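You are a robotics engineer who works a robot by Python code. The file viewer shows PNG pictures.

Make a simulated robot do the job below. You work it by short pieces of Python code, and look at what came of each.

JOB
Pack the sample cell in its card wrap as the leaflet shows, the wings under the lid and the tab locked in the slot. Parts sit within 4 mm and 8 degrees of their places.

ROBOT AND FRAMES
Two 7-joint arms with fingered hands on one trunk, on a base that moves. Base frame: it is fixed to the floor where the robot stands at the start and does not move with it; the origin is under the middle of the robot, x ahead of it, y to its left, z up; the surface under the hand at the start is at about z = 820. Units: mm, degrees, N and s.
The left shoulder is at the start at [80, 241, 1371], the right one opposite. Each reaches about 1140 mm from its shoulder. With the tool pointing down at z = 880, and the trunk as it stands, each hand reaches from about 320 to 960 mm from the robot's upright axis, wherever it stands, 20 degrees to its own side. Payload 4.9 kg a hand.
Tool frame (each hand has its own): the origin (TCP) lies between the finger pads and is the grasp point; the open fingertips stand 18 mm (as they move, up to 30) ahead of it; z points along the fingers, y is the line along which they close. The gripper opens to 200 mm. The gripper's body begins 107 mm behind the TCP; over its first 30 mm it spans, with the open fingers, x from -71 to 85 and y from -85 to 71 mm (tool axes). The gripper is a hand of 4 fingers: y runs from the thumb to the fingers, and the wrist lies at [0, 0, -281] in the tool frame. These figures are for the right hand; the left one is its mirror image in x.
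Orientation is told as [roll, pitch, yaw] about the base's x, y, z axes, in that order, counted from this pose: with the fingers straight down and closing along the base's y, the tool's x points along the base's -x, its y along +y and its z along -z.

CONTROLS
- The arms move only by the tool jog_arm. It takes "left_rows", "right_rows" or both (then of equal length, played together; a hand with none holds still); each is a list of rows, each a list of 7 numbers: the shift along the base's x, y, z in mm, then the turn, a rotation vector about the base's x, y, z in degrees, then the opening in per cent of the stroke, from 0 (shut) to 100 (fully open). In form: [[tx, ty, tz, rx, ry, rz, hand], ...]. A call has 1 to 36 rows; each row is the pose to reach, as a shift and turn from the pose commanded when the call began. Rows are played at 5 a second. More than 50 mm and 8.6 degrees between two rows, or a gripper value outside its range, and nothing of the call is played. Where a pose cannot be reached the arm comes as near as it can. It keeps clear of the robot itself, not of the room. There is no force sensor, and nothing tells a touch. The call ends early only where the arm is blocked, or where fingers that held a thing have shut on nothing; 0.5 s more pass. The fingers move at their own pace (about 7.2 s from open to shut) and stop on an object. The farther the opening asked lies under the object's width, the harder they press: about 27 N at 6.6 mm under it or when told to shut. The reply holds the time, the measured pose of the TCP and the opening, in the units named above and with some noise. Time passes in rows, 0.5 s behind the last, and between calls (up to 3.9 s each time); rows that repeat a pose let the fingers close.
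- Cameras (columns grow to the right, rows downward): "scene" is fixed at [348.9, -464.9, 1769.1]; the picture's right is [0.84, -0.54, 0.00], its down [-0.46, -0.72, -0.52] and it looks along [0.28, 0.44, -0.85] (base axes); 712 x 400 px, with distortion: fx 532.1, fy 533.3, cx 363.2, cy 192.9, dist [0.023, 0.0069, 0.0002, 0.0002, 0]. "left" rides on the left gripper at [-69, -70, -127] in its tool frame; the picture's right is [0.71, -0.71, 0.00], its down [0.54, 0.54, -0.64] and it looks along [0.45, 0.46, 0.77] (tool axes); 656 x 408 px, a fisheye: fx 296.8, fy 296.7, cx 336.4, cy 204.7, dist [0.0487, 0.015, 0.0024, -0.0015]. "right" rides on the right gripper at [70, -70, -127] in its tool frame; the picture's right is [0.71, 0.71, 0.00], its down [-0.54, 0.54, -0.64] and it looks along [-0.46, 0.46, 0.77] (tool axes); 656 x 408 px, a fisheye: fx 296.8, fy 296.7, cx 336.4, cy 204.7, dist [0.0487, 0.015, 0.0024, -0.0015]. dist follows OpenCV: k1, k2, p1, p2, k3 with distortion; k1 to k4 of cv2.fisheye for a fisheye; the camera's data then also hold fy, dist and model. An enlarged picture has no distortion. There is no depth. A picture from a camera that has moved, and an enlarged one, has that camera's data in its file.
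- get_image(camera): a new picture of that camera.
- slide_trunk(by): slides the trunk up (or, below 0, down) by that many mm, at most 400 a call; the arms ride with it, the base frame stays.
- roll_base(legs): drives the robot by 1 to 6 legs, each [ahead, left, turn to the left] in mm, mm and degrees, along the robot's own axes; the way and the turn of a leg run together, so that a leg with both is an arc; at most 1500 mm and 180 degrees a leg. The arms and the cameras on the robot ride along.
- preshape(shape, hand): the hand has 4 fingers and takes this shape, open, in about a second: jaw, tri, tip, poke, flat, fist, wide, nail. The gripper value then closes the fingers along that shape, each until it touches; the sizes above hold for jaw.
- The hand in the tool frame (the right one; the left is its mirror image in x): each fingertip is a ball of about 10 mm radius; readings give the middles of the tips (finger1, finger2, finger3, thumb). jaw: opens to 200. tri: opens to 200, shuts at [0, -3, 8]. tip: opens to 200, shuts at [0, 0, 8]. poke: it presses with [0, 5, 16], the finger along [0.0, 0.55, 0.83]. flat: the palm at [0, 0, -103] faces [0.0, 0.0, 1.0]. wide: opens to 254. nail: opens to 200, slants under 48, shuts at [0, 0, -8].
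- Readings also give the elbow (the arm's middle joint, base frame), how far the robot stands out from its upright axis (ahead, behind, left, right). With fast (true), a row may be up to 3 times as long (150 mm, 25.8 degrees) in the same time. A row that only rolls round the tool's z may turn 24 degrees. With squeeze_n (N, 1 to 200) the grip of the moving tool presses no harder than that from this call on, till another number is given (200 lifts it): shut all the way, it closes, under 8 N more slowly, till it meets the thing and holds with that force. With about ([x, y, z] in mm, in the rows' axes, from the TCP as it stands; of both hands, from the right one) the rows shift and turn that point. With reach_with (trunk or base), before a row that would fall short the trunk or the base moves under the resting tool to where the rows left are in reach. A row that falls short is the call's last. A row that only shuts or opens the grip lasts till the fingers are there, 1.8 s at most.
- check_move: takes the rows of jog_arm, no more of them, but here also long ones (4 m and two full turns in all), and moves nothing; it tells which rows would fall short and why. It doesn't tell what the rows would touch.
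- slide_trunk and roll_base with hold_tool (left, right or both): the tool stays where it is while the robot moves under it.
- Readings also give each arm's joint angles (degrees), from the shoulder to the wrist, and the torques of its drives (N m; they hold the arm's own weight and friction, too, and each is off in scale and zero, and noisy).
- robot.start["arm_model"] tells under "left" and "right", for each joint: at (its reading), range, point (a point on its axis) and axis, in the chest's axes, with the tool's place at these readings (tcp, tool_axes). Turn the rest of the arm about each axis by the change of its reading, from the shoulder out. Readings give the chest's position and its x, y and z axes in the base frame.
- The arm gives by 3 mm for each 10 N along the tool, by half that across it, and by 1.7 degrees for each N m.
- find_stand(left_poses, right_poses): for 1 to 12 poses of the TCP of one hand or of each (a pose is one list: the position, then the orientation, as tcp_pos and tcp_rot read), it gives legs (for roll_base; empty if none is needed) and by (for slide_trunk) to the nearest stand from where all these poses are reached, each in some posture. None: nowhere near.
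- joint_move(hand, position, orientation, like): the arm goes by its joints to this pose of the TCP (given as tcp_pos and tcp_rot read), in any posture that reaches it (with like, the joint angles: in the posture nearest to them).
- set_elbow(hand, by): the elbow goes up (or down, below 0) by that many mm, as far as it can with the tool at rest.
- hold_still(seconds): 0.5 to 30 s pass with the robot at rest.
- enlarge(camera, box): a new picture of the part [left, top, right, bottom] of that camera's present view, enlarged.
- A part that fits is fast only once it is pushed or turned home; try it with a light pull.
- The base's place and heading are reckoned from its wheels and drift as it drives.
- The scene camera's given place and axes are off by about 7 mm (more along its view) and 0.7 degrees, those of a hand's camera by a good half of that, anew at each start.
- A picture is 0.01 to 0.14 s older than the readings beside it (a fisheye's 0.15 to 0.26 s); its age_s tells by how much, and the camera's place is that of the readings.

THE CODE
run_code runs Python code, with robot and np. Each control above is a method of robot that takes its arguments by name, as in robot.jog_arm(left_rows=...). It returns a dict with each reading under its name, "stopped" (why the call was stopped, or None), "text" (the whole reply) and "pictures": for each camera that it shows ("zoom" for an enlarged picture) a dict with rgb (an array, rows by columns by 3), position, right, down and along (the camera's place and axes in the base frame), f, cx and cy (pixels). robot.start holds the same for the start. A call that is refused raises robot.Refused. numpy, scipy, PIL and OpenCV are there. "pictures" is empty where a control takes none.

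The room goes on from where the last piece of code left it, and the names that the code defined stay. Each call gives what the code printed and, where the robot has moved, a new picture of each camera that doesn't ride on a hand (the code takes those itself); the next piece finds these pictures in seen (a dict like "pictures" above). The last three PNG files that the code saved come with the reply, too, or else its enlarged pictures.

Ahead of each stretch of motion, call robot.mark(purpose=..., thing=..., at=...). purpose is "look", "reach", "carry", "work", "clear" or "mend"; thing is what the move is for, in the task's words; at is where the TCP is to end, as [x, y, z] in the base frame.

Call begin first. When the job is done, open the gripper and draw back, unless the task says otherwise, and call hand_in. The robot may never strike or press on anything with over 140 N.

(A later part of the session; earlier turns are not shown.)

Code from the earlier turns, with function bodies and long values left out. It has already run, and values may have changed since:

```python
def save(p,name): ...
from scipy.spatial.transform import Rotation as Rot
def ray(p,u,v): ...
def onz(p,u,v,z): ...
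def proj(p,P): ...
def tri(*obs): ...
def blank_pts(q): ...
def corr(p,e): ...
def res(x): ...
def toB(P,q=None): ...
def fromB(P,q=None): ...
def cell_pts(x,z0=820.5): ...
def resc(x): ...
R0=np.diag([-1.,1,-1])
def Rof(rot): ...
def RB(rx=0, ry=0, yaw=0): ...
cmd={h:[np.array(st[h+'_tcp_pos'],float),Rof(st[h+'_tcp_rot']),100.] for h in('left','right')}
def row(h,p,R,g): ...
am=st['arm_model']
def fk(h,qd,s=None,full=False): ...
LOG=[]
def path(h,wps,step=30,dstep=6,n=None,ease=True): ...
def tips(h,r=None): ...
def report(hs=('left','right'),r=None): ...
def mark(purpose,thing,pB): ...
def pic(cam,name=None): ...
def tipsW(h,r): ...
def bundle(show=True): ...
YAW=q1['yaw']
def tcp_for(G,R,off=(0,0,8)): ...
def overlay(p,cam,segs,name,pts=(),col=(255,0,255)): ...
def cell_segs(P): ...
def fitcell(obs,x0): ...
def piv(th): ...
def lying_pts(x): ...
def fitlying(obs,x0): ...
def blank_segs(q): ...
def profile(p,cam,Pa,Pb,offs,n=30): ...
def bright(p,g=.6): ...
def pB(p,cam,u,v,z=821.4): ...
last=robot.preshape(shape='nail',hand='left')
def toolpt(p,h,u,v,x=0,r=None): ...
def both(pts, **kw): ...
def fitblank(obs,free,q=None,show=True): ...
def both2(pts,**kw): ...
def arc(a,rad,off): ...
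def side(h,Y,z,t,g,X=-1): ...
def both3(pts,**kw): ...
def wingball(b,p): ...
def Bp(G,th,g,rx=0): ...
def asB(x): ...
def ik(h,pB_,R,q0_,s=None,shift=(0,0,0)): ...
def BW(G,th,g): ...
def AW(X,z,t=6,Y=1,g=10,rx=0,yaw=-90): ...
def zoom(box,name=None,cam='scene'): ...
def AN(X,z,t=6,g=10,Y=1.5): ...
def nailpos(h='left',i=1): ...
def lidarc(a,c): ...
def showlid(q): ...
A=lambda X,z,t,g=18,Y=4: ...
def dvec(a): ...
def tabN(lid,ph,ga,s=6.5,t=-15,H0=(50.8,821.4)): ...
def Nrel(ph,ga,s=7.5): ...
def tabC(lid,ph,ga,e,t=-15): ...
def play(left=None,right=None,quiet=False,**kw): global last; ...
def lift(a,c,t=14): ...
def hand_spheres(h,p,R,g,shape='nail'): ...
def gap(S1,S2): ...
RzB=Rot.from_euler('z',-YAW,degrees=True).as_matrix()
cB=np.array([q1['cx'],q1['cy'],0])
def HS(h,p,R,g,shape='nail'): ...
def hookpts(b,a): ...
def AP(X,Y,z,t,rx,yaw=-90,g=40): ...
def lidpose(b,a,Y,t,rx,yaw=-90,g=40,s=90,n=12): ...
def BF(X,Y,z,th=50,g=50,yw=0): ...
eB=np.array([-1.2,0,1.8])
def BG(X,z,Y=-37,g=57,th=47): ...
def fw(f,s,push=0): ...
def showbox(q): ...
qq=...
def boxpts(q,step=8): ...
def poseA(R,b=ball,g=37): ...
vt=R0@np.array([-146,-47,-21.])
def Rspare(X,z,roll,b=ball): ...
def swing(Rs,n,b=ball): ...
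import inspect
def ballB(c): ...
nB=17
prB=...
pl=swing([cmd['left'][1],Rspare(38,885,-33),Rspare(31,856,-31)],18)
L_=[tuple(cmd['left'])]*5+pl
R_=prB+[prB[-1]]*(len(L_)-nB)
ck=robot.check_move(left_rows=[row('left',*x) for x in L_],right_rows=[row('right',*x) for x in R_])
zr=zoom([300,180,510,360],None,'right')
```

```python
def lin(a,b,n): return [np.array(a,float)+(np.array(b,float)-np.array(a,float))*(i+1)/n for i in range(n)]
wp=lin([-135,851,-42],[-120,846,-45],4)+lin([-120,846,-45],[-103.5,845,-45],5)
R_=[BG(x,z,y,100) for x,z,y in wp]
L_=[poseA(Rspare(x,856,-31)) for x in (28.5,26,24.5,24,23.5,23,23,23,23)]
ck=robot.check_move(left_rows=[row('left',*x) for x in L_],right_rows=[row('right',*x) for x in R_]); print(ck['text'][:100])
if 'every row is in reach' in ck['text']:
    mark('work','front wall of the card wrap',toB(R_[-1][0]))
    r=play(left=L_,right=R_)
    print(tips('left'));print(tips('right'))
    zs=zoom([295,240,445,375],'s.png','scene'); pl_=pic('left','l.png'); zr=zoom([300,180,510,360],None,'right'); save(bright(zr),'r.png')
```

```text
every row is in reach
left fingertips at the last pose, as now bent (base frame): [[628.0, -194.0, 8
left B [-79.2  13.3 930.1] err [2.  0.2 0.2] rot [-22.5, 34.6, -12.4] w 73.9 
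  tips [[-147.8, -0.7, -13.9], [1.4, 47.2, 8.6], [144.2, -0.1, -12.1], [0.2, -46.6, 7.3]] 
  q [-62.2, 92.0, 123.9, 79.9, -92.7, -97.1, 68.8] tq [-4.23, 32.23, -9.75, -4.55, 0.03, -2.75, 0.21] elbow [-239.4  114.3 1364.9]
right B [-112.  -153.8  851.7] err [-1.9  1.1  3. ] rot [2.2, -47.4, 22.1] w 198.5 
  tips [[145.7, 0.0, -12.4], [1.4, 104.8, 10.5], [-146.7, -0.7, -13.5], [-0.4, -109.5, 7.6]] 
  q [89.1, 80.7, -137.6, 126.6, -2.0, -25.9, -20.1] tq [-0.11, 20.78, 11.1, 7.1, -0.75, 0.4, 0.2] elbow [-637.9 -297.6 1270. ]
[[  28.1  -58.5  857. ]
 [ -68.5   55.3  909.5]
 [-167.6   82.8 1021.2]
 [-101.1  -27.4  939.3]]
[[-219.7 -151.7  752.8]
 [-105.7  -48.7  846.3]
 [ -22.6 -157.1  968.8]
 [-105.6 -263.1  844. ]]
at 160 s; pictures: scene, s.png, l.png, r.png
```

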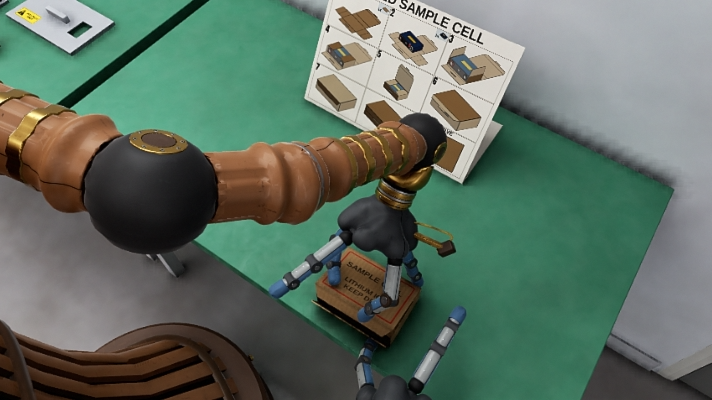

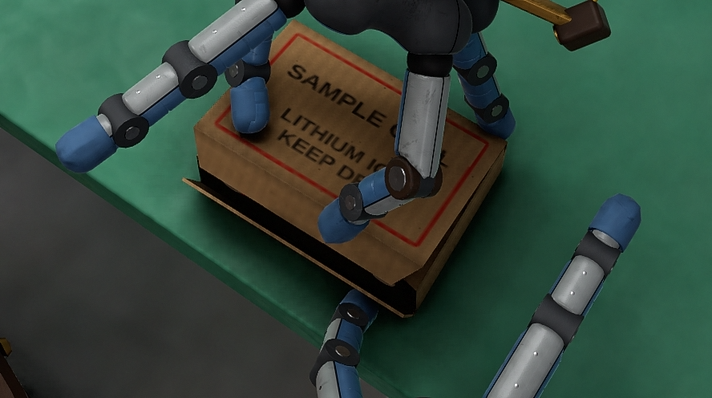

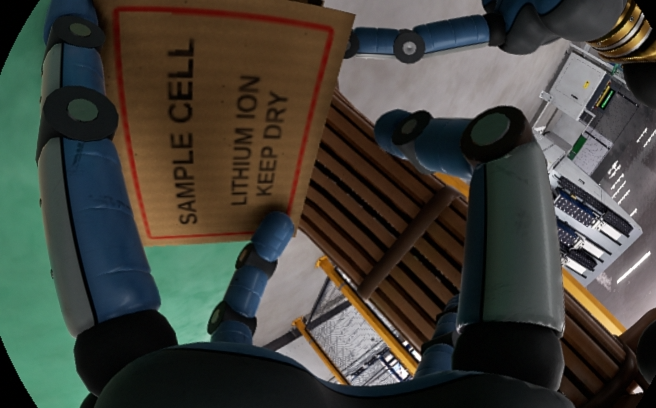

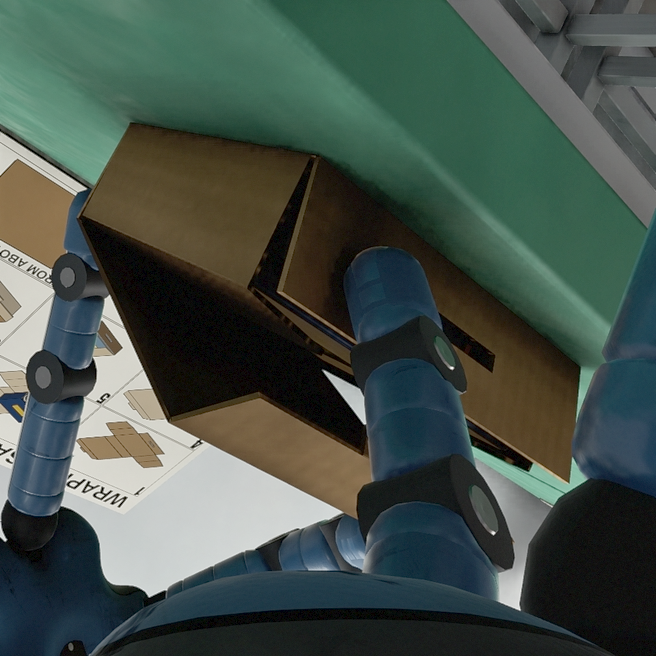

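```python
obs=[('scene',zs,dict(lidL=(193,127),lidR=(427,263),bkL=(296,20),bkR=(507,141),FL=(181,179),FR=(403,316),flapR=(391,285),flapL=(198,166)),2),
     ('right',zr,dict(bBR=(132,126),bFR=(315,158),bkR=(82,216),lidR=(170,419),flapR=(261,394),sRF=(249,286),FR=(279,292),FL=(569,482),bFL=(579,368)),3)]
q1=fitblank(obs,['cx','cy','yaw','af','ab','al','afl','asR'],qq); showbox(q1)
q1s=fitblank(obs[:1],['cx','cy','yaw','af','al','afl'],q1); showbox(q1s)
q1r=fitblank(obs[1:],['cx','cy','yaw','af','ab','al','afl','asR'],q1); showbox(q1r)
zl=zoom([0,0,200,160],'l.png','left')
```

```text
{'af': 68.8, 'ab': 90.9, 'al': 70.1, 'afl': 72.4, 'asR': 94.7} centre [-35.    4.2] yaw 2.1 res [ 0.4 -0.3 -2.   2.  -1.4 -1.2  0.7  0.3  1.  -1.6  0.8 -0.9 -0.2  0.3
  0.9  0.5 -0.3 -0.3 -1.3 -0.1 -2.9  2.5 -1.4 -0.1 -0.5  0.1 -0.8  1.5
  0.9  0.8  1.1  4.6 -1.6  2.4]
{'bF': array([-53.3,  -0. , 821.4]), 'F': array([-68.5,   0. , 860.6]), 'so': array([-62.3,   0. , 844.6]), 'si': array([-60.1,   0. , 839. ]), 'bk': array([ 52.6,  -0. , 867.3]), 'lid': array([-51.9,  -0. , 903.4]), 'flap': array([-65.4,  -0. , 885.2]), 'tt': array([-59.6,  -0. , 878.5])}
{'af': 66.8, 'al': 68.6, 'afl': 68.2} centre [-0.3 -0.2] yaw 2.4 res [ 0.6 -1.2 -1.   0.6 -1.8 -0.8  0.7  0.2  0.5  0.2  0.6  0.4  0.  -0.
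  0.3  0.4]
{'bF': array([-53.6,  -0.5, 821.4]), 'F': array([-70.2,  -0.5, 860.1]), 'so': array([-63.4,  -0.5, 844.3]), 'si': array([-61. ,  -0.5, 838.8]), 'bk': array([ 52.3,   0.1, 867.3]), 'lid': array([-51.3,  -0.4, 906. ]), 'flap': array([-66.5,  -0.5, 889.3]), 'tt': array([-61.4,  -0.5, 882. ])}
{'af': 70.7, 'ab': 92.8, 'al': 68.2, 'afl': 75.0, 'asR': 94.6} centre [-0.5 -0.8] yaw 1.9 res [-0.6 -0.7 -1.  -0.4 -2.7  2.4 -0.2  0.7  0.7 -0.2 -0.7  1.4 -0.3  0.9
 -0.4  4.3 -1.7  2.3]
{'bF': array([-53.8,  -0.6, 821.4]), 'F': array([-67.7,  -0.6, 861.1]), 'so': array([-62. ,  -0.6, 844.9]), 'si': array([-60. ,  -0.6, 839.2]), 'bk': array([ 50.5,  -1. , 867.3]), 'lid': array([-54.1,  -0.6, 903.3]), 'flap': array([-66.7,  -0.6, 884.5]), 'tt': array([-60.6,  -0.6, 878. ])}
at 160 s; pictures: l.png
```

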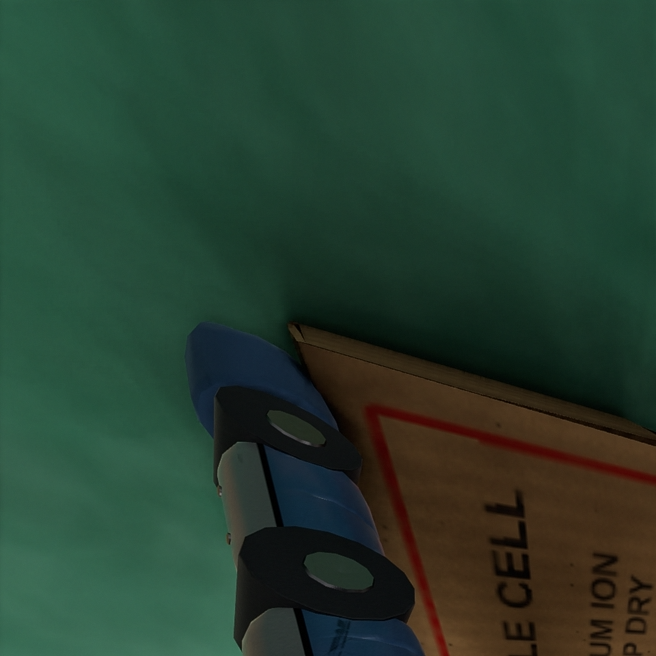

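```python
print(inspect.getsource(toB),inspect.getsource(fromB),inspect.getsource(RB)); print(cB,YAW,RzB)
import types
used={}
for k,v in list(globals().items()):
    if isinstance(v,types.FunctionType):
        def names(c):
            s=set(c.co_names)
            for x in c.co_consts:
                if isinstance(x,types.CodeType): s|=names(x)
            return s
        for nme in names(v.__code__):
            if nme in globals() and not callable(globals()[nme]) and not isinstance(globals()[nme],types.ModuleType): used.setdefault(nme,[]).append(k)
print(used)
```

```text
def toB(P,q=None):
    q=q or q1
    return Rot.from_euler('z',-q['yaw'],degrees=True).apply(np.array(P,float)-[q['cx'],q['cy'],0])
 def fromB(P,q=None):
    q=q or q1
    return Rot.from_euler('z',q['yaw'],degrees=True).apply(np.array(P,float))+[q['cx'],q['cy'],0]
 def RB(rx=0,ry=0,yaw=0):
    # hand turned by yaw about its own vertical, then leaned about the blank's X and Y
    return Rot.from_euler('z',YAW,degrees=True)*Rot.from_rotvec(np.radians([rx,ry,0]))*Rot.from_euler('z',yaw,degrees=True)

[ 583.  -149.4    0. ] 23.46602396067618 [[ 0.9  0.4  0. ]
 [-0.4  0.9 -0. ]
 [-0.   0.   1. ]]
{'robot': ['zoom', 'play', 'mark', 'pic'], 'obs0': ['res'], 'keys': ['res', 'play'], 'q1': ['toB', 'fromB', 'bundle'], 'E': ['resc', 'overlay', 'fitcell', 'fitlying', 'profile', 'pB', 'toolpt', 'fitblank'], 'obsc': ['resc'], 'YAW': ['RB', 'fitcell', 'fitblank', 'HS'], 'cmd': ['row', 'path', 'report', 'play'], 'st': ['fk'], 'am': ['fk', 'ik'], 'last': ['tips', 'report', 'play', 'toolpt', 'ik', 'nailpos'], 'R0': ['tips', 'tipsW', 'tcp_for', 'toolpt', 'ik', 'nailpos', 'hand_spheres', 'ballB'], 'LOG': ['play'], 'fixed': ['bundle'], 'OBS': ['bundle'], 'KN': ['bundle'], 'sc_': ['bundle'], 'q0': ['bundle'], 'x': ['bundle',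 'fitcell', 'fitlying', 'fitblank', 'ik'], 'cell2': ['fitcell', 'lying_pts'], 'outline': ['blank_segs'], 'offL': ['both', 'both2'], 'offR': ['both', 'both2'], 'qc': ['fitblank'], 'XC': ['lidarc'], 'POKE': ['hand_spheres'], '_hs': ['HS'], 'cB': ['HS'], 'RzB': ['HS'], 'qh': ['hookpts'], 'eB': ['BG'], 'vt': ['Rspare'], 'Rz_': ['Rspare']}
at 160 s; pictures: none, as the robot has not moved
```

```python
qa,qas,qar=q1,q1s,q1r
q1=dict(qa,cx=cB[0],cy=cB[1],yaw=YAW)
for q_ in(qa,qas,qar): showbox(q_)
print(tips('left'));print(tips('right'))
for r_ in LOG[-2:]: print({k:v for k,v in r_.items() if 'torq' in k})
```

```text
{'bF': array([-88.3,   2.3, 821.4]), 'F': array([-103.5,    1.7,  860.6]), 'so': array([-97.3,   2. , 844.6]), 'si': array([-95.1,   2.1, 839. ]), 'bk': array([ 17.5,   6.1, 867.3]), 'lid': array([-87. ,   2.3, 903.4]), 'flap': array([-100.4,    1.9,  885.2]), 'tt': array([-94.6,   2.1, 878.5])}
{'bF': array([-88.6,   1.8, 821.4]), 'F': array([-105.1,    1.1,  860.1]), 'so': array([-98.4,   1.4, 844.3]), 'si': array([-96. ,   1.5, 838.8]), 'bk': array([ 17.2,   6.2, 867.3]), 'lid': array([-86.3,   1.9, 906. ]), 'flap': array([-101.5,    1.3,  889.3]), 'tt': array([-96.4,   1.5, 882. ])}
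{'bF': array([-88.8,   1.7, 821.4]), 'F': array([-102.7,    1.2,  861.1]), 'so': array([-97. ,   1.4, 844.9]), 'si': array([-95. ,   1.5, 839.2]), 'bk': array([ 15.4,   5. , 867.3]), 'lid': array([-89. ,   1.7, 903.3]), 'flap': array([-101.7,    1.3,  884.5]), 'tt': array([-95.6,   1.5, 878. ])}
[[  28.1  -58.5  857. ]
 [ -68.5   55.3  909.5]
 [-167.6   82.8 1021.2]
 [-101.1  -27.4  939.3]]
[[-219.7 -151.7  752.8]
 [-105.7  -48.7  846.3]
 [ -22.6 -157.1  968.8]
 [-105.6 -263.1  844. ]]
{'left_joint torques': [-1.65, 31.3, -12.02, -3.56, 0.06, -1.32, 0.39], 'right_joint torques': [0.37, 18.66, 10.2, 6.97, -1.02, -0.2, -0.11]}
{'left_joint torques': [-4.23, 32.23, -9.75, -4.55, 0.03, -2.75, 0.21], 'right_joint torques': [-0.11, 20.78, 11.1, 7.1, -0.75, 0.4, 0.2]}
at 160 s; pictures: none, as the robot has not moved
```

```python
def give(h,r=None,c=None):
    r=r or last; c=c or cmd[h]
    e=RzB@np.degrees((Rof(r[h+'_tcp_rot'])*c[1].inv()).as_rotvec()); d=RzB@(np.array(r[h+'_tcp_pos'])-c[0]); return e,d
np.set_printoptions(precision=2,suppress=True)
e1,d1=give('right'); e0,d0=give('right',LOG[-2],prB[-1]); print('R',e0,d0,e1,d1,'M',(e1-e0)/1.7,'r',tips('right')[1]-toB(last['right_tcp_pos']))
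e1,d1=give('left'); e0,d0=give('left',LOG[-2],pl[-1]); print('L',e0,d0,e1,d1,'M',(e1-e0)/1.7,'r',tips('left')[0]-toB(last['left_tcp_pos']),tips('left')[1]-toB(last['left_tcp_pos']))
np.set_printoptions(precision=1,suppress=True)
```

```text
R [ 0.27 -0.3   0.53] [-2.28  1.29  1.64] [ 1.49 -0.43  1.25] [-1.9   1.13  3.04] M [ 0.72 -0.07  0.42] r [  6.32 105.01  -5.41]
L [ 0.46 -0.37 -0.17] [-0.51 -0.84  0.63] [ 0.33 -0.69  0.57] [2.01 0.24 0.23] M [-0.08 -0.19  0.43] r [107.36 -71.85 -73.14] [ 10.72  42.   -20.61]
at 160 s; pictures: none, as the robot has not moved
```

```python
def poseS(S,bX,bz,roll=-31,g=37):
    S=np.array(S,float); b=np.array([bX,S[1]+np.sqrt(vt@vt-(S[0]-bX)**2-(S[2]-bz)**2),bz]); return poseA(Rspare(S[0],S[2],roll,b),b,g)
def lidball(al,hx=15.7,s=92.5,n=10.7):
    a=np.radians(al); return hx-s*np.cos(a)+n*np.sin(a),867.3+s*np.sin(a)+n*np.cos(a)
def TP(c,t): return toB(c[0]+c[1].as_matrix()@R0@np.array(t,float))
def desc(c):
    print('spare',TP(c,[-146,0,-13]),'shaft',TP(c,[-128,0,-33])-TP(c,[-146,0,-13]),'ball',TP(c,[0,47,8]),'bshaft',TP(c,[0,54,-16])-TP(c,[0,47,8]),'thumb',TP(c,[0,-47,8]),'wrist',TP(c,[0,0,-281]),'gap',gap(HS('left',*c),HS('right',*BG(-95,834,-48,100)))[0])
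desc(cmd['left'])
for al,ro in((14,-31),(7,-31),(0,-31),(0,-36),(0,-26)): desc(poseS([20,-59,856],*lidball(al),ro))
L_=[poseS([20,-59,856],*lidball(al),-31) for al in(17,14,10,7,3,0)]
R_=[BG(x,z,-47,100) for x,z in((-102,841),(-100,837),(-98,834),(-95,833),(-92,833),(-90,830))]
ck=robot.check_move(left_rows=[row('left',*x) for x in L_],right_rows=[row('right',*x) for x in R_]); print(ck['text'][:400]); print(am['left']['range'])
```

```text
spare [ 23.  -58.7 856. ] shaft [ 1.4  8.9 25.4] ball [-69.1  54.  908.6] bshaft [18.4  6.1 15.8] thumb [-103.9  -27.8  939.1] wrist [ 103.8   13.3 1141.4] gap 54.7
spare [ 20. -59. 856.] shaft [ 0.7 10.  25. ] ball [-71.5  57.9 900.1] bshaft [17.9  6.5 16.2] thumb [-109.1  -21.8  932.9] wrist [  92.1   24.3 1140.6] gap 50.1
spare [ 20. -59. 856.] shaft [-0.6 11.4 24.4] ball [-74.8  58.8 889.2] bshaft [17.1  7.6 16.6] thumb [-112.9  -19.4  924.8] wrist [  78.    41.3 1138.3] gap 43.7
spare [ 20. -59. 856.] shaft [-1.8 12.8 23.6] ball [-76.8  59.8 878. ] bshaft [16.3  8.7 16.9] thumb [-116.1  -16.5  916.2] wrist [  64.4   57.7 1134.5] gap 38.2
spare [ 20. -59. 856.] shaft [-0.4 14.  23. ] ball [-76.8  59.8 878. ] bshaft [17.2  9.8 15.2] thumb [-112.4  -14.7  922.9] wrist [  81.2   73.2 1124.2] gap 45.3
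spare [ 20. -59. 856.] shaft [-3.2 11.5 24.1] ball [-76.8  59.8 878. ] bshaft [15.2  7.5 18.4] thumb [-119.4  -17.9  909.3] wrist [  46.8   41.8 1142.8] gap 31.7
every row is in reach
left fingertips at the last pose, as now bent (base frame): [[627.0, -196.0, 858.0], [488.0, -125.0, 880.0], [368.0, -128.0, 972.0], [483.0, -211.0, 917.0]]
right fingertips at the last pose, as now bent (base frame): [[454.0, -373.0, 738.0], [520.0, -235.0, 825.0], [637.0, -297.0, 952.0], [602.0, -431.0, 831.0]]
[[-107.0, 107.0], [-66.0, 124.0], [-147.0, 147.0], [2.0, 147.0], [-164.0, 164.0], [-115.0, 115.0], [-172.0, 172.0]]
at 160 s; pictures: scene
```

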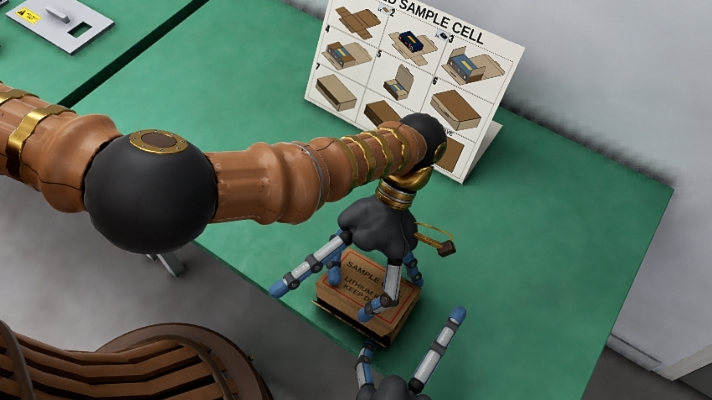

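```python
def BH(X,z,Y=-47,g=100,th=47,ro=-4):
    R=Rot.from_euler('z',YAW,degrees=True)*Rot.from_euler('x',ro,degrees=True)*Rot.from_euler('z',-1-YAW,degrees=True)*RB(0,-th)
    return (fromB(tcp_for([X-eB[0],Y,z-eB[2]],R,(0,g+10,8))),R,g)
R_=[BH(x,z,-46,ro=ro) for x,z,ro in((-103,842,-1),(-102,838,-2.3),(-100,835,-3.5),(-97.5,833.5,-4),(-95,833.5,-4),(-93.5,833.5,-4))]
L_=[poseS([sx,-59,856],*lidball(al),-31) for sx,al in((22.5,19),(22,18),(21,17),(20.5,16),(20,15),(20,14.5))]
ck=robot.check_move(left_rows=[row('left',*x) for x in L_],right_rows=[row('right',*x) for x in R_]); print(ck['text'][:100])
def look3(n=''):
    global zs,zr,pl_
    print(tips('left')[[0,1]].ravel(),tips('right')[[1,3]].ravel())
    zs=zoom([295,240,445,375],'s.png','scene'); pl_=pic('left','l.png'); zr=zoom([300,180,510,360],None,'right'); save(bright(zr),'r.png')
if 'every row is in reach' in ck['text']:
    mark('work','front wall of the card wrap',toB(R_[-1][0]))
    r=play(left=L_,right=R_); look3()
```

```text
every row is in reach
left fingertips at the last pose, as now bent (base frame): [[627.0, -196.0, 8
left B [-82.4  18.  924. ] err [ 2.5 -0.1  0.7] rot [-23.0, 31.3, -13.7] w 73.9 
  tips [[-145.2, 0.4, -13.1], [0.7, 47.5, 7.8], [144.2, -0.1, -12.1], [0.2, -46.6, 7.3]] 
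  q [-64.0, 92.2, 123.5, 83.3, -91.3, -94.8, 64.8] tq [-5.51, 32.06, -8.98, -4.82, -0.02, -3.59, 0.04] elbow [-251.9  115.8 1363.8]
right B [-106.1 -153.5  846.2] err [-6.   1.8  1.4] rot [-6.1, -46.7, 28.3] w 199.7 
  tips [[145.7, 0.0, -12.4], [0.5, 113.8, 6.2], [-146.7, -0.7, -13.5], [-0.4, -109.5, 7.6]] 
  q [87.5, 78.8, -137.9, 127.3, -4.7, -32.6, -22.3] tq [-0.77, 17.62, 13.42, 7.28, -1.41, -0.11, 0.73] elbow [-631.  -298.2 1253.9]
[ 24.7 -56.3 858.7 -69.   58.8 902.4] [-102.7  -40.3  833.3  -99.5 -263.   849.3]
at 162 s; pictures: scene, s.png, l.png, r.png
```

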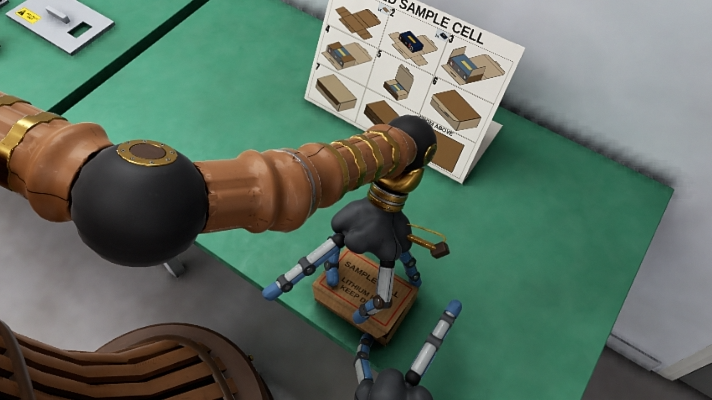

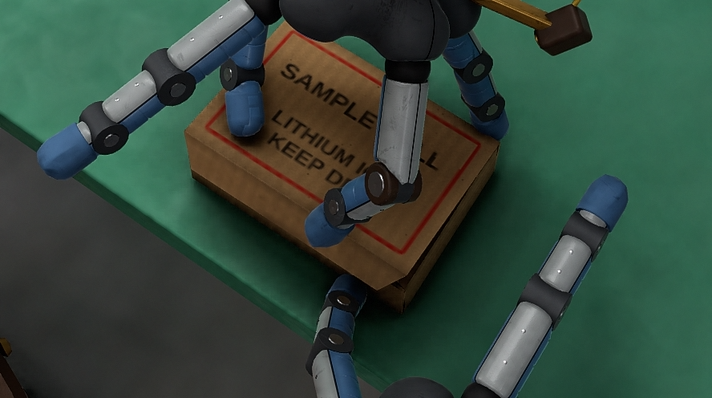

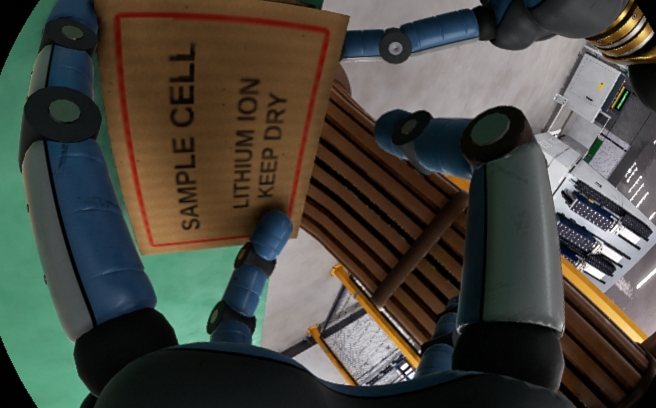

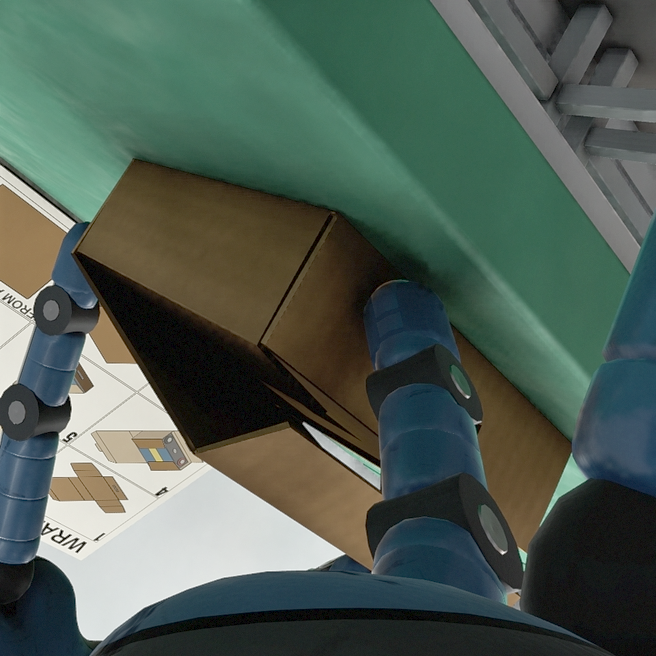

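```python
obs=[('scene',zs,dict(lidL=(184,128),lidR=(418,270),bkL=(293,18),bkR=(502,141),flapR=(389,288),flapL=(191,166)),2),
     ('right',zr,dict(bBR=(136,161),bFR=(333,214),bkR=(75,254),lidR=(195,451),flapR=(290,423),sRF=(258,343),FR=(264,346)),3)]
qa=fitblank(obs,['cx','cy','yaw','af','ab','al','afl','asR'],qa); showbox(qa)
qar=fitblank(obs[1:],['cx','cy','yaw','af','ab','al','afl','asR'],qa); showbox(qar)
z2=zoom([365,270,445,350],None,'right'); save(bright(z2,.5),'r.png')
z3=zoom([325,275,400,350],None,'scene'); save(bright(z3,.6),'s.png')
```

```text
{'af': 86.0, 'ab': 86.2, 'al': 79.5, 'afl': 74.4, 'asR': 92.2} centre [-39.7   8.9] yaw 0.8 res [ 0.5  0.7 -4.7  1.8 -1.9 -2.1 -0.4  0.4 -5.3  0.5  0.8  0.8 -0.3 -0.1
  0.5 -0.1 -3.4  0.7 -3.2 -0.9 -2.6 -1.1 -0.7  1.  -0.6  1.3]
{'bF': array([-92.9,   8.1, 821.4]), 'F': array([-95.9,   8.1, 863.4]), 'so': array([-94.7,   8.1, 846.2]), 'si': array([-94.3,   8.1, 840.2]), 'bk': array([ 16.6,   9.7, 867.2]), 'lid': array([-90.5,   8.2, 894.6]), 'flap': array([-101.8,    8. ,  875. ]), 'tt': array([-95.2,   8.1, 868.9])}
{'af': 84.9, 'ab': 90.8, 'al': 75.3, 'afl': 74.6, 'asR': 93.2} centre [-41.4   8.5] yaw 1.7 res [ 0.1  0.1  0.1 -0.8 -1.6  1.9 -0.5  0.4  0.6 -0.3 -0.6  0.9 -0.4  1.1]
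{'bF': array([-94.6,   6.9, 821.4]), 'F': array([-98.3,   6.8, 863.3]), 'so': array([-96.8,   6.8, 846.2]), 'si': array([-96.3,   6.8, 840.2]), 'bk': array([ 11.3,  10. , 867.3]), 'lid': array([-96. ,   6.8, 894. ]), 'flap': array([-107. ,    6.5,  874.3]), 'tt': array([-100.4,    6.7,  868.3])}
at 162 s; pictures: r.png, s.png
```

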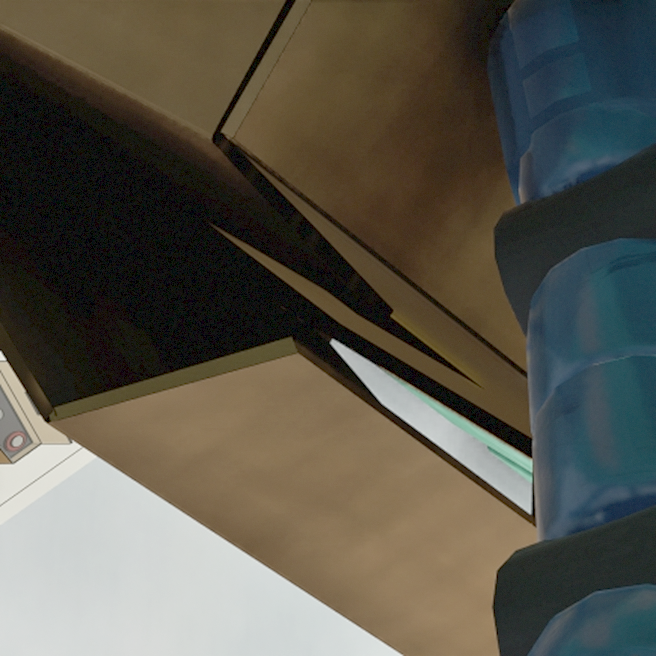

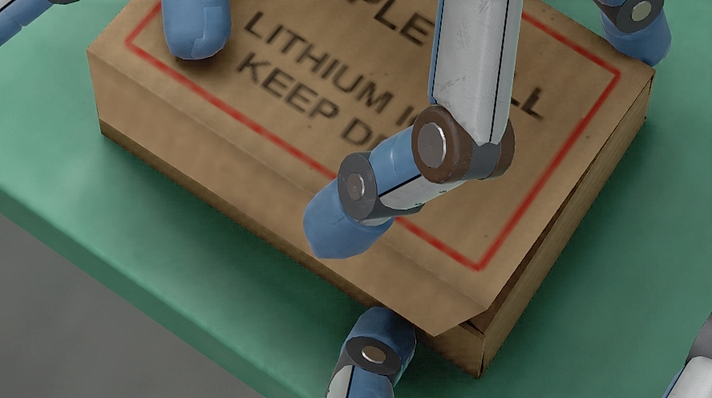

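```python
L_=[poseS([20,-58,856],*lidball(al),-31) for al in(13.5,12,10,8,6.3,4.8,3.8)]
mark('work','lid of the card wrap',toB(L_[-1][0]))
r=play(left=L_); look3()
```

```text
left B [-86.7  22.3 911.6] err [3.9 0.  2.6] rot [-24.6, 25.4, -13.2] w 74.7 
  tips [[-145.9, -0.3, -14.1], [0.7, 47.5, 7.8], [144.2, -0.1, -12.1], [0.2, -46.6, 7.3]] 
  q [-66.3, 93.7, 124.8, 89.8, -87.2, -89.4, 58.9] tq [-5.42, 29.78, -7.86, -4.41, -0.35, -3.2, 0.08] elbow [-271.8  110.8 1378.6]
[ 26.9 -55.2 860.7 -72.6  61.6 887.6] [-101.8  -41.4  833.4  -98.  -260.6  849.3]
at 164 s; pictures: scene, s.png, l.png, r.png
```

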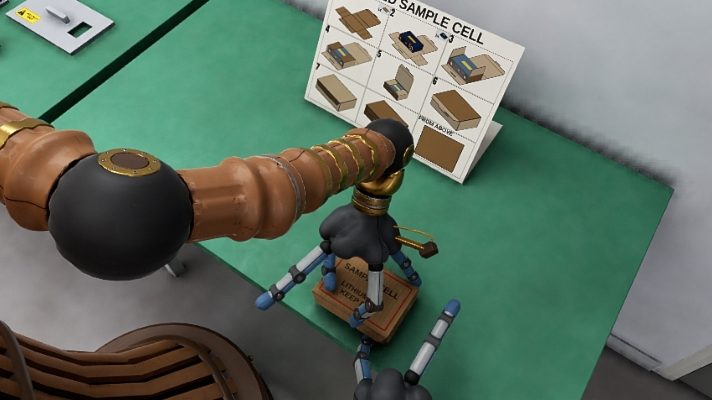

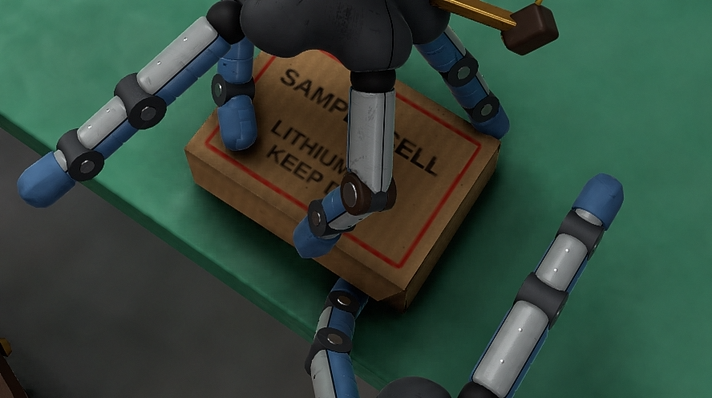

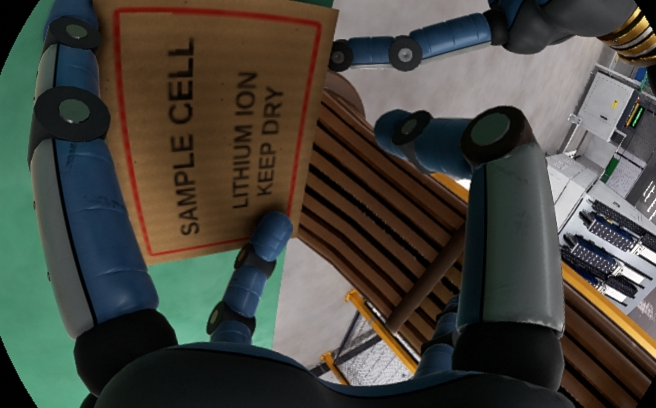

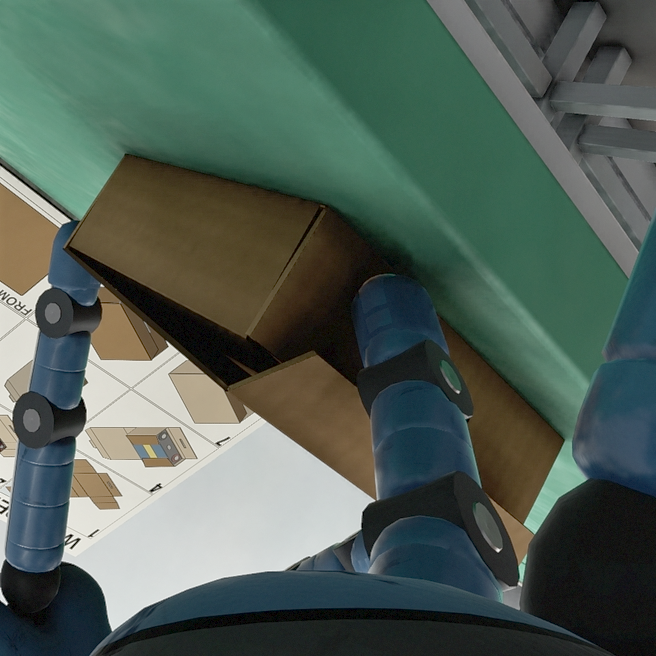

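```python
obs=[('right',zr,dict(bBR=(127,156),bFR=(322,207),bkR=(67,247),lidR=(228,388),flapR=(311,352),sRF=(246,336),FR=(249,337),bFL=(562,438)),3)]
qar=fitblank(obs,['cx','cy','yaw','af','ab','al','afl','asR'],qar); showbox(qar)
z2=zoom([360,225,450,315],None,'right'); save(bright(z2,.5),'r.png')
z3=zoom([425,260,495,345],None,'right'); save(bright(z3,.5),'r2.png')
```

```text
{'af': 86.0, 'ab': 92.4, 'al': 82.8, 'afl': 78.8, 'asR': 93.6} centre [-40.2   5.3] yaw 1.2 res [-1.3 -0.3 -0.7 -0.2 -3.1  2.5 -0.7  1.4  1.2 -1.2 -1.2  1.8 -0.9  2.2
  0.   2.6]
{'bF': array([-93.4,   4.1, 821.4]), 'F': array([-96.4,   4.1, 863.4]), 'so': array([-95.2,   4.1, 846.2]), 'si': array([-94.8,   4.1, 840.2]), 'bk': array([ 11.1,   6.3, 867.3]), 'lid': array([-99. ,   4. , 876.4]), 'flap': array([-105.2,    3.9,  854.6]), 'tt': array([-97.4,   4. , 850.4])}
at 164 s; pictures: r.png, r2.png
```

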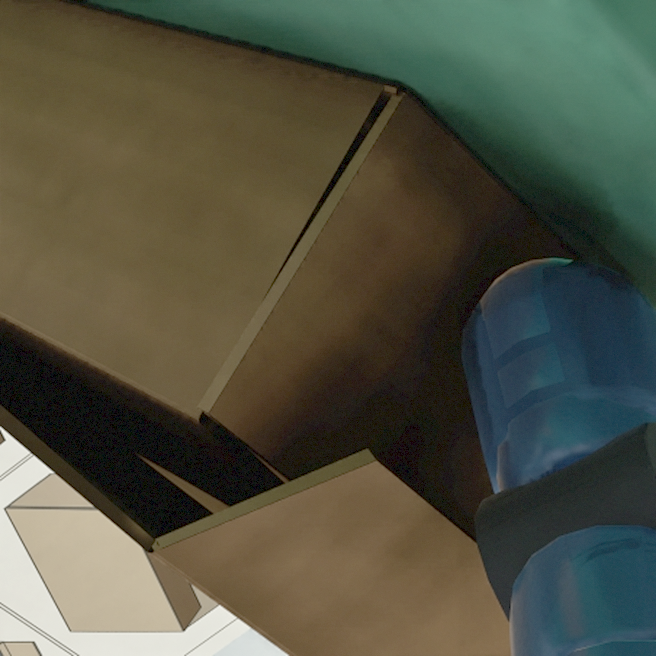

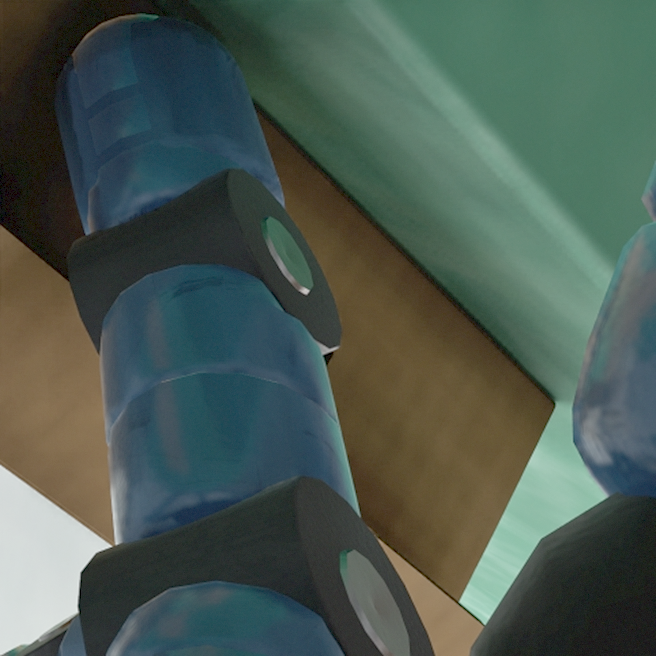

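```python
def vis(c,T):
    C=TP(c,[70,-70,-127]); S=HS('right',*c)[:84]; d=np.array(T,float)-C; Ln=np.linalg.norm(d); d/=Ln
    t=np.clip((S[:,:3]-C)@d,0,Ln); return round((np.linalg.norm(S[:,:3]-C-t[:,None]*d,axis=1)-S[:,3]).min(),1)
Ac=poseS([20,-58,856],*lidball(0),-33)
for X,z,Y in((-130,834,-45),(-130,834,-25),(-128,856,-45),(-128,856,-20),(-128,856,-5),(-118,857,-45),(-118,857,-20),(-118,857,0),(-112,853,-45),(-112,853,-20),(-112,853,0),(-112,853,15)):
    c=BH(X,z,Y); print((X,z,Y),'cam',TP(c,[70,-70,-127]),[float(vis(c,(-99,y,844))) for y in(-16,4,24)],gap(HS('left',*Ac),HS('right',*c)))
```

```text
(-130, 834, -45) cam [-278.4 -219.1  885.4] [3.3, -4.4, -9.3] (np.float64(57.5), array([-114.7,  -14.9,  918.9]))
(-130, 834, -25) cam [-278.4 -199.1  885.4] [11.2, 3.3, -4.4] (np.float64(51.2), array([-114.7,  -14.9,  918.9]))
(-128, 856, -45) cam [-276.4 -219.1  907.4] [-8.5, -5.7, -1.9] (np.float64(41.6), array([-114.7,  -14.9,  918.9]))
(-128, 856, -20) cam [-276.4 -194.1  907.4] [6.9, -5.6, -7.1] (np.float64(33.2), array([-114.7,  -14.9,  918.9]))
(-128, 856, -5) cam [-276.4 -179.1  907.4] [17.2, 3.7, -8.5] (np.float64(33.1), array([-114.7,  -14.9,  918.9]))
(-118, 857, -45) cam [-266.4 -219.1  908.4] [-5.0, -0.1, 2.9] (np.float64(35.5), array([-114.7,  -14.9,  918.9]))
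(-118, 857, -20) cam [-266.4 -194.1  908.4] [1.9, -6.4, -1.4] (np.float64(25.7), array([-114.7,  -14.9,  918.9]))
(-118, 857, 0) cam [-266.4 -174.1  908.4] [15.5, 1.9, -6.4] (np.float64(26.2), array([-114.7,  -14.9,  918.9]))
(-112, 853, -45) cam [-260.4 -219.1  904.4] [-4.2, 0.1, 3.8] (np.float64(35.0), array([-114.7,  -14.9,  918.9]))
(-112, 853, -20) cam [-260.4 -194.1  904.4] [-3.1, -5.6, -0.5] (np.float64(24.5), array([-114.7,  -14.9,  918.9]))
(-112, 853, 0) cam [-260.4 -174.1  904.4] [10.6, -3.1, -5.6] (np.float64(24.6), array([-114.7,  -14.9,  918.9]))
(-112, 853, 15) cam [-260.4 -159.1  904.4] [22.2, 7.0, -6.0] (np.float64(24.5), array([-92.7, -34.4, 985.1]))
at 164 s; pictures: none, as the robot has not moved
```

```python
L_=[poseS([sx,-57,856],*lidball(al,hx),-31) for sx,al,hx in((20,2.8,15.7),(20.5,1.8,16),(21.5,1.0,16.6),(22.5,.6,17.3),(23.5,.5,18),(24,.5,18.3))]
R_=[BH(x,z,-44) for x,z in((-95.5,833.5),(-98.5,833),(-101.5,832.5),(-105,832.5),(-109,832.5),(-114,833))]
mark('work','lid of the card wrap',toB(L_[-1][0]))
r=play(left=L_,right=R_); look3()
```

```text
left B [-87.3  22.1 907.1] err [ 1.5 -1.   2.7] rot [-25.6, 23.4, -13.8] w 74.4 
  tips [[-141.4, 0.0, -10.6], [-0.7, 45.6, 8.4], [144.2, -0.1, -12.1], [0.2, -46.6, 7.3]] 
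  q [-66.9, 93.8, 125.0, 91.6, -85.4, -88.3, 56.4] tq [-1.58, 29.26, -10.21, -3.83, 0.03, -1.42, 0.52] elbow [-274.9  108.2 1377.4]
right B [-122.7 -151.7  846.3] err [-2.2  1.5  2. ] rot [-5.8, -47.1, 26.8] w 198.9 
  tips [[145.7, 0.0, -12.4], [-2.6, 105.3, 10.3], [-146.7, -0.7, -13.5], [-0.4, -109.5, 7.6]] 
  q [90.5, 78.7, -139.1, 129.0, -6.3, -33.2, -22.2] tq [0.37, 18.87, 9.43, 8.14, -0.96, 0.01, -0.27] elbow [-648.7 -291.8 1251.3]
[ 21.8 -55.2 859.7 -72.7  58.1 881.8] [-111.7  -47.2  834.  -118.7 -261.3  849. ]
at 166 s; pictures: scene, s.png, l.png, r.png
```

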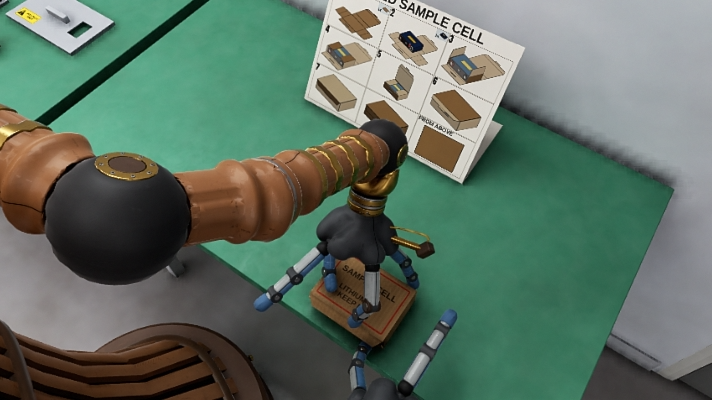

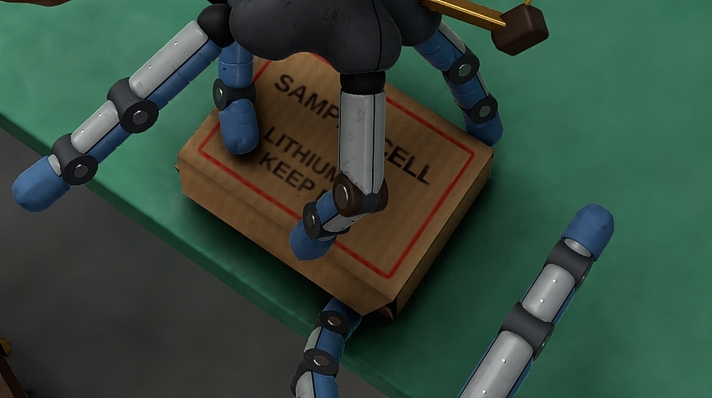

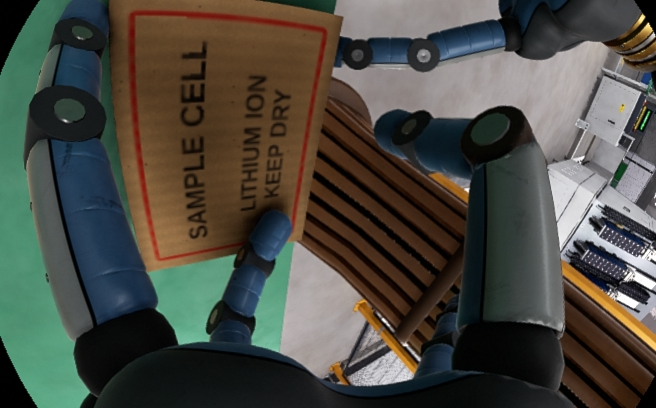

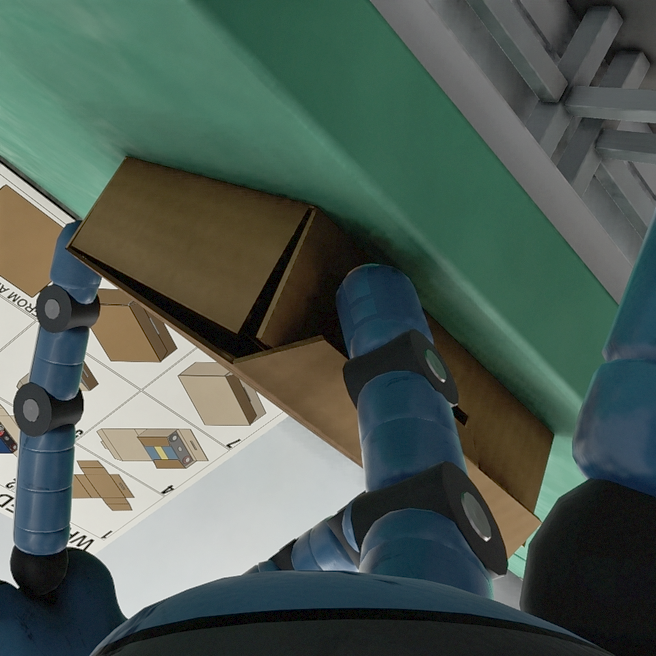

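```python
obs=[('scene',zs,dict(lidL=(179,154),lidR=(393,299),bkR=(494,149),flapR=(362,318),flapL=(183,193)),2),
 ('right',zr,dict(bBR=(128,157),bFR=(312,208),bkR=(68,247),lidR=(233,360),flapR=(322,336),sRF=(237,334),FR=(255,338),bFL=(552,435)),3)]
qar=fitblank(obs[1:],['cx','cy','yaw','af','ab','al','afl','asR'],qar); showbox(qar)
qas=fitblank(obs[:1],['cx','cy','yaw','afl'],qar); showbox(qas)
z2=zoom([350,230,440,320],None,'right'); save(bright(z2,.5),'r.png')
z3=zoom([425,275,495,345],None,'right'); save(bright(z3,.5),'r2.png')
```

```text
{'af': 79.3, 'ab': 90.6, 'al': 87.6, 'afl': 60.7, 'asR': 93.0} centre [-42.1   9.7] yaw 0.0 res [ 0.2  0.2  0.  -0.6 -1.2  1.7 -0.6  0.3  0.6 -0.3  0.3 -0.4 -0.1  0.5
 -0.4  0.4]
{'bF': array([-95.4,   9.7, 821.4]), 'F': array([-103.2,    9.7,  862.8]), 'so': array([-100. ,    9.7,  845.9]), 'si': array([-98.9,   9.7, 840. ]), 'bk': array([ 10.7,   9.8, 867.3]), 'lid': array([-99.8,   9.7, 870.8]), 'flap': array([-111.5,    9.7,  851.4]), 'tt': array([-105.1,    9.7,  845.3])}
{'afl': 53.2} centre [-41.8  10. ] yaw 0.0 res [-0.7 -0.4  0.7  0.1  0.5  0.7  0.2 -0.7 -0.6  0.2]
{'bF': array([-95.1,  10. , 821.4]), 'F': array([-102.9,   10. ,  862.8]), 'so': array([-99.7,  10. , 845.9]), 'si': array([-98.6,  10. , 840. ]), 'bk': array([ 10.9,  10. , 867.3]), 'lid': array([-99.6,  10. , 870.8]), 'flap': array([-113.7,   10. ,  853.1]), 'tt': array([-108.1,   10. ,  846.2])}
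at 166 s; pictures: r.png, r2.png
```

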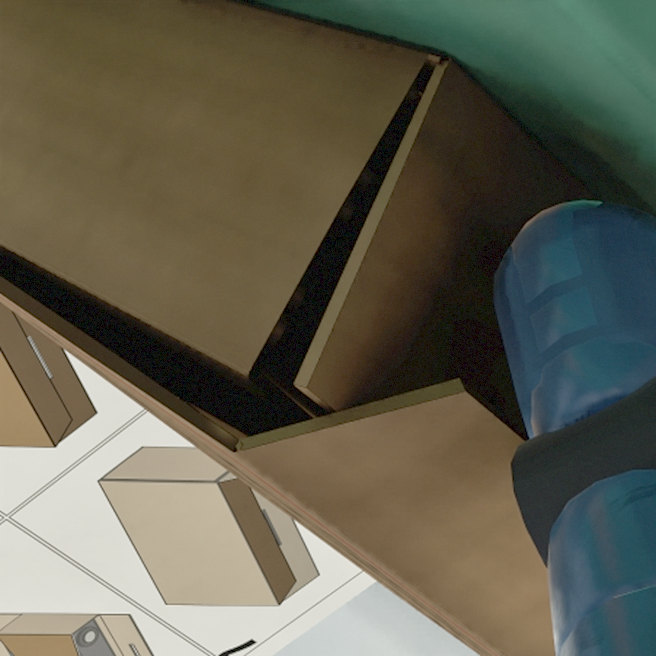

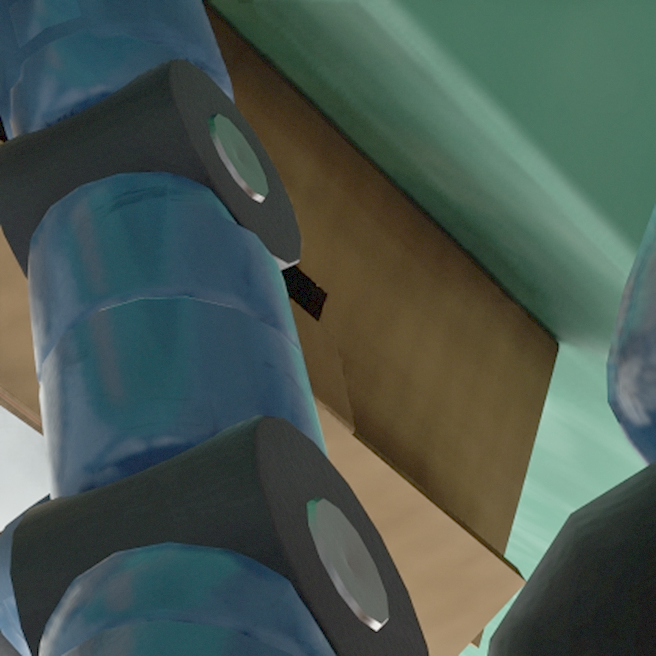

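```python
R_=[BH(x,z,y) for x,z,y in((-119,832.5,-44),(-126,833,-42),(-131,837,-34),(-133,844,-21),(-133,851,-6),(-131.5,856,6),(-129,858,12))]
L_=[poseS([24,-56,856],*lidball(al,18.3),-31) for al in(.2,0,0,0,0,0,0)]
ck=robot.check_move(left_rows=[row('left',*x) for x in L_],right_rows=[row('right',*x) for x in R_]); print(ck['text'][:60],[float(gap(HS('left',*l),HS('right',*r_))[0]) for l,r_ in zip(L_,R_)])
if 'every row is in reach' in ck['text']:
    mark('reach','flap with the tab',toB(R_[-1][0]))
    r=play(left=L_,right=R_); look3()
```

```text
every row is in reach
left fingertips at the last pose, as n [50.9, 53.9, 51.3, 44.8, 39.7, 33.5, 27.4]
left B [-88.5  23.7 905.2] err [ 0.5 -0.6  1.5] rot [-25.6, 23.8, -14.1] w 73.5 
  tips [[-146.3, -0.7, -12.9], [0.6, 46.4, 8.4], [144.2, -0.1, -12.1], [0.2, -46.6, 7.3]] 
  q [-66.6, 93.5, 125.2, 91.2, -85.7, -88.6, 56.4] tq [-1.45, 28.05, -10.23, -3.02, -0.19, -0.98, 0.5] elbow [-269.5  107.  1376. ]
right B [-138.2  -95.7  871.3] err [-2.7  1.5  2. ] rot [-5.9, -47.0, 26.7] w 197.8 
  tips [[145.7, 0.0, -12.4], [0.4, 108.3, 7.9], [-146.7, -0.7, -13.5], [-0.4, -109.5, 7.6]] 
  q [92.3, 76.8, -141.1, 137.2, -7.1, -41.7, -24.7] tq [0.77, 16.85, 8.42, 9.12, -1.15, -0.07, -0.2] elbow [-660.7 -279.9 1237. ]
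[ 24.5 -57.  857.1 -74.5  61.1 880.2] [-130.7   11.8  858.1 -134.5 -205.4  874.1]
at 168 s; pictures: scene, s.png, l.png, r.png
```

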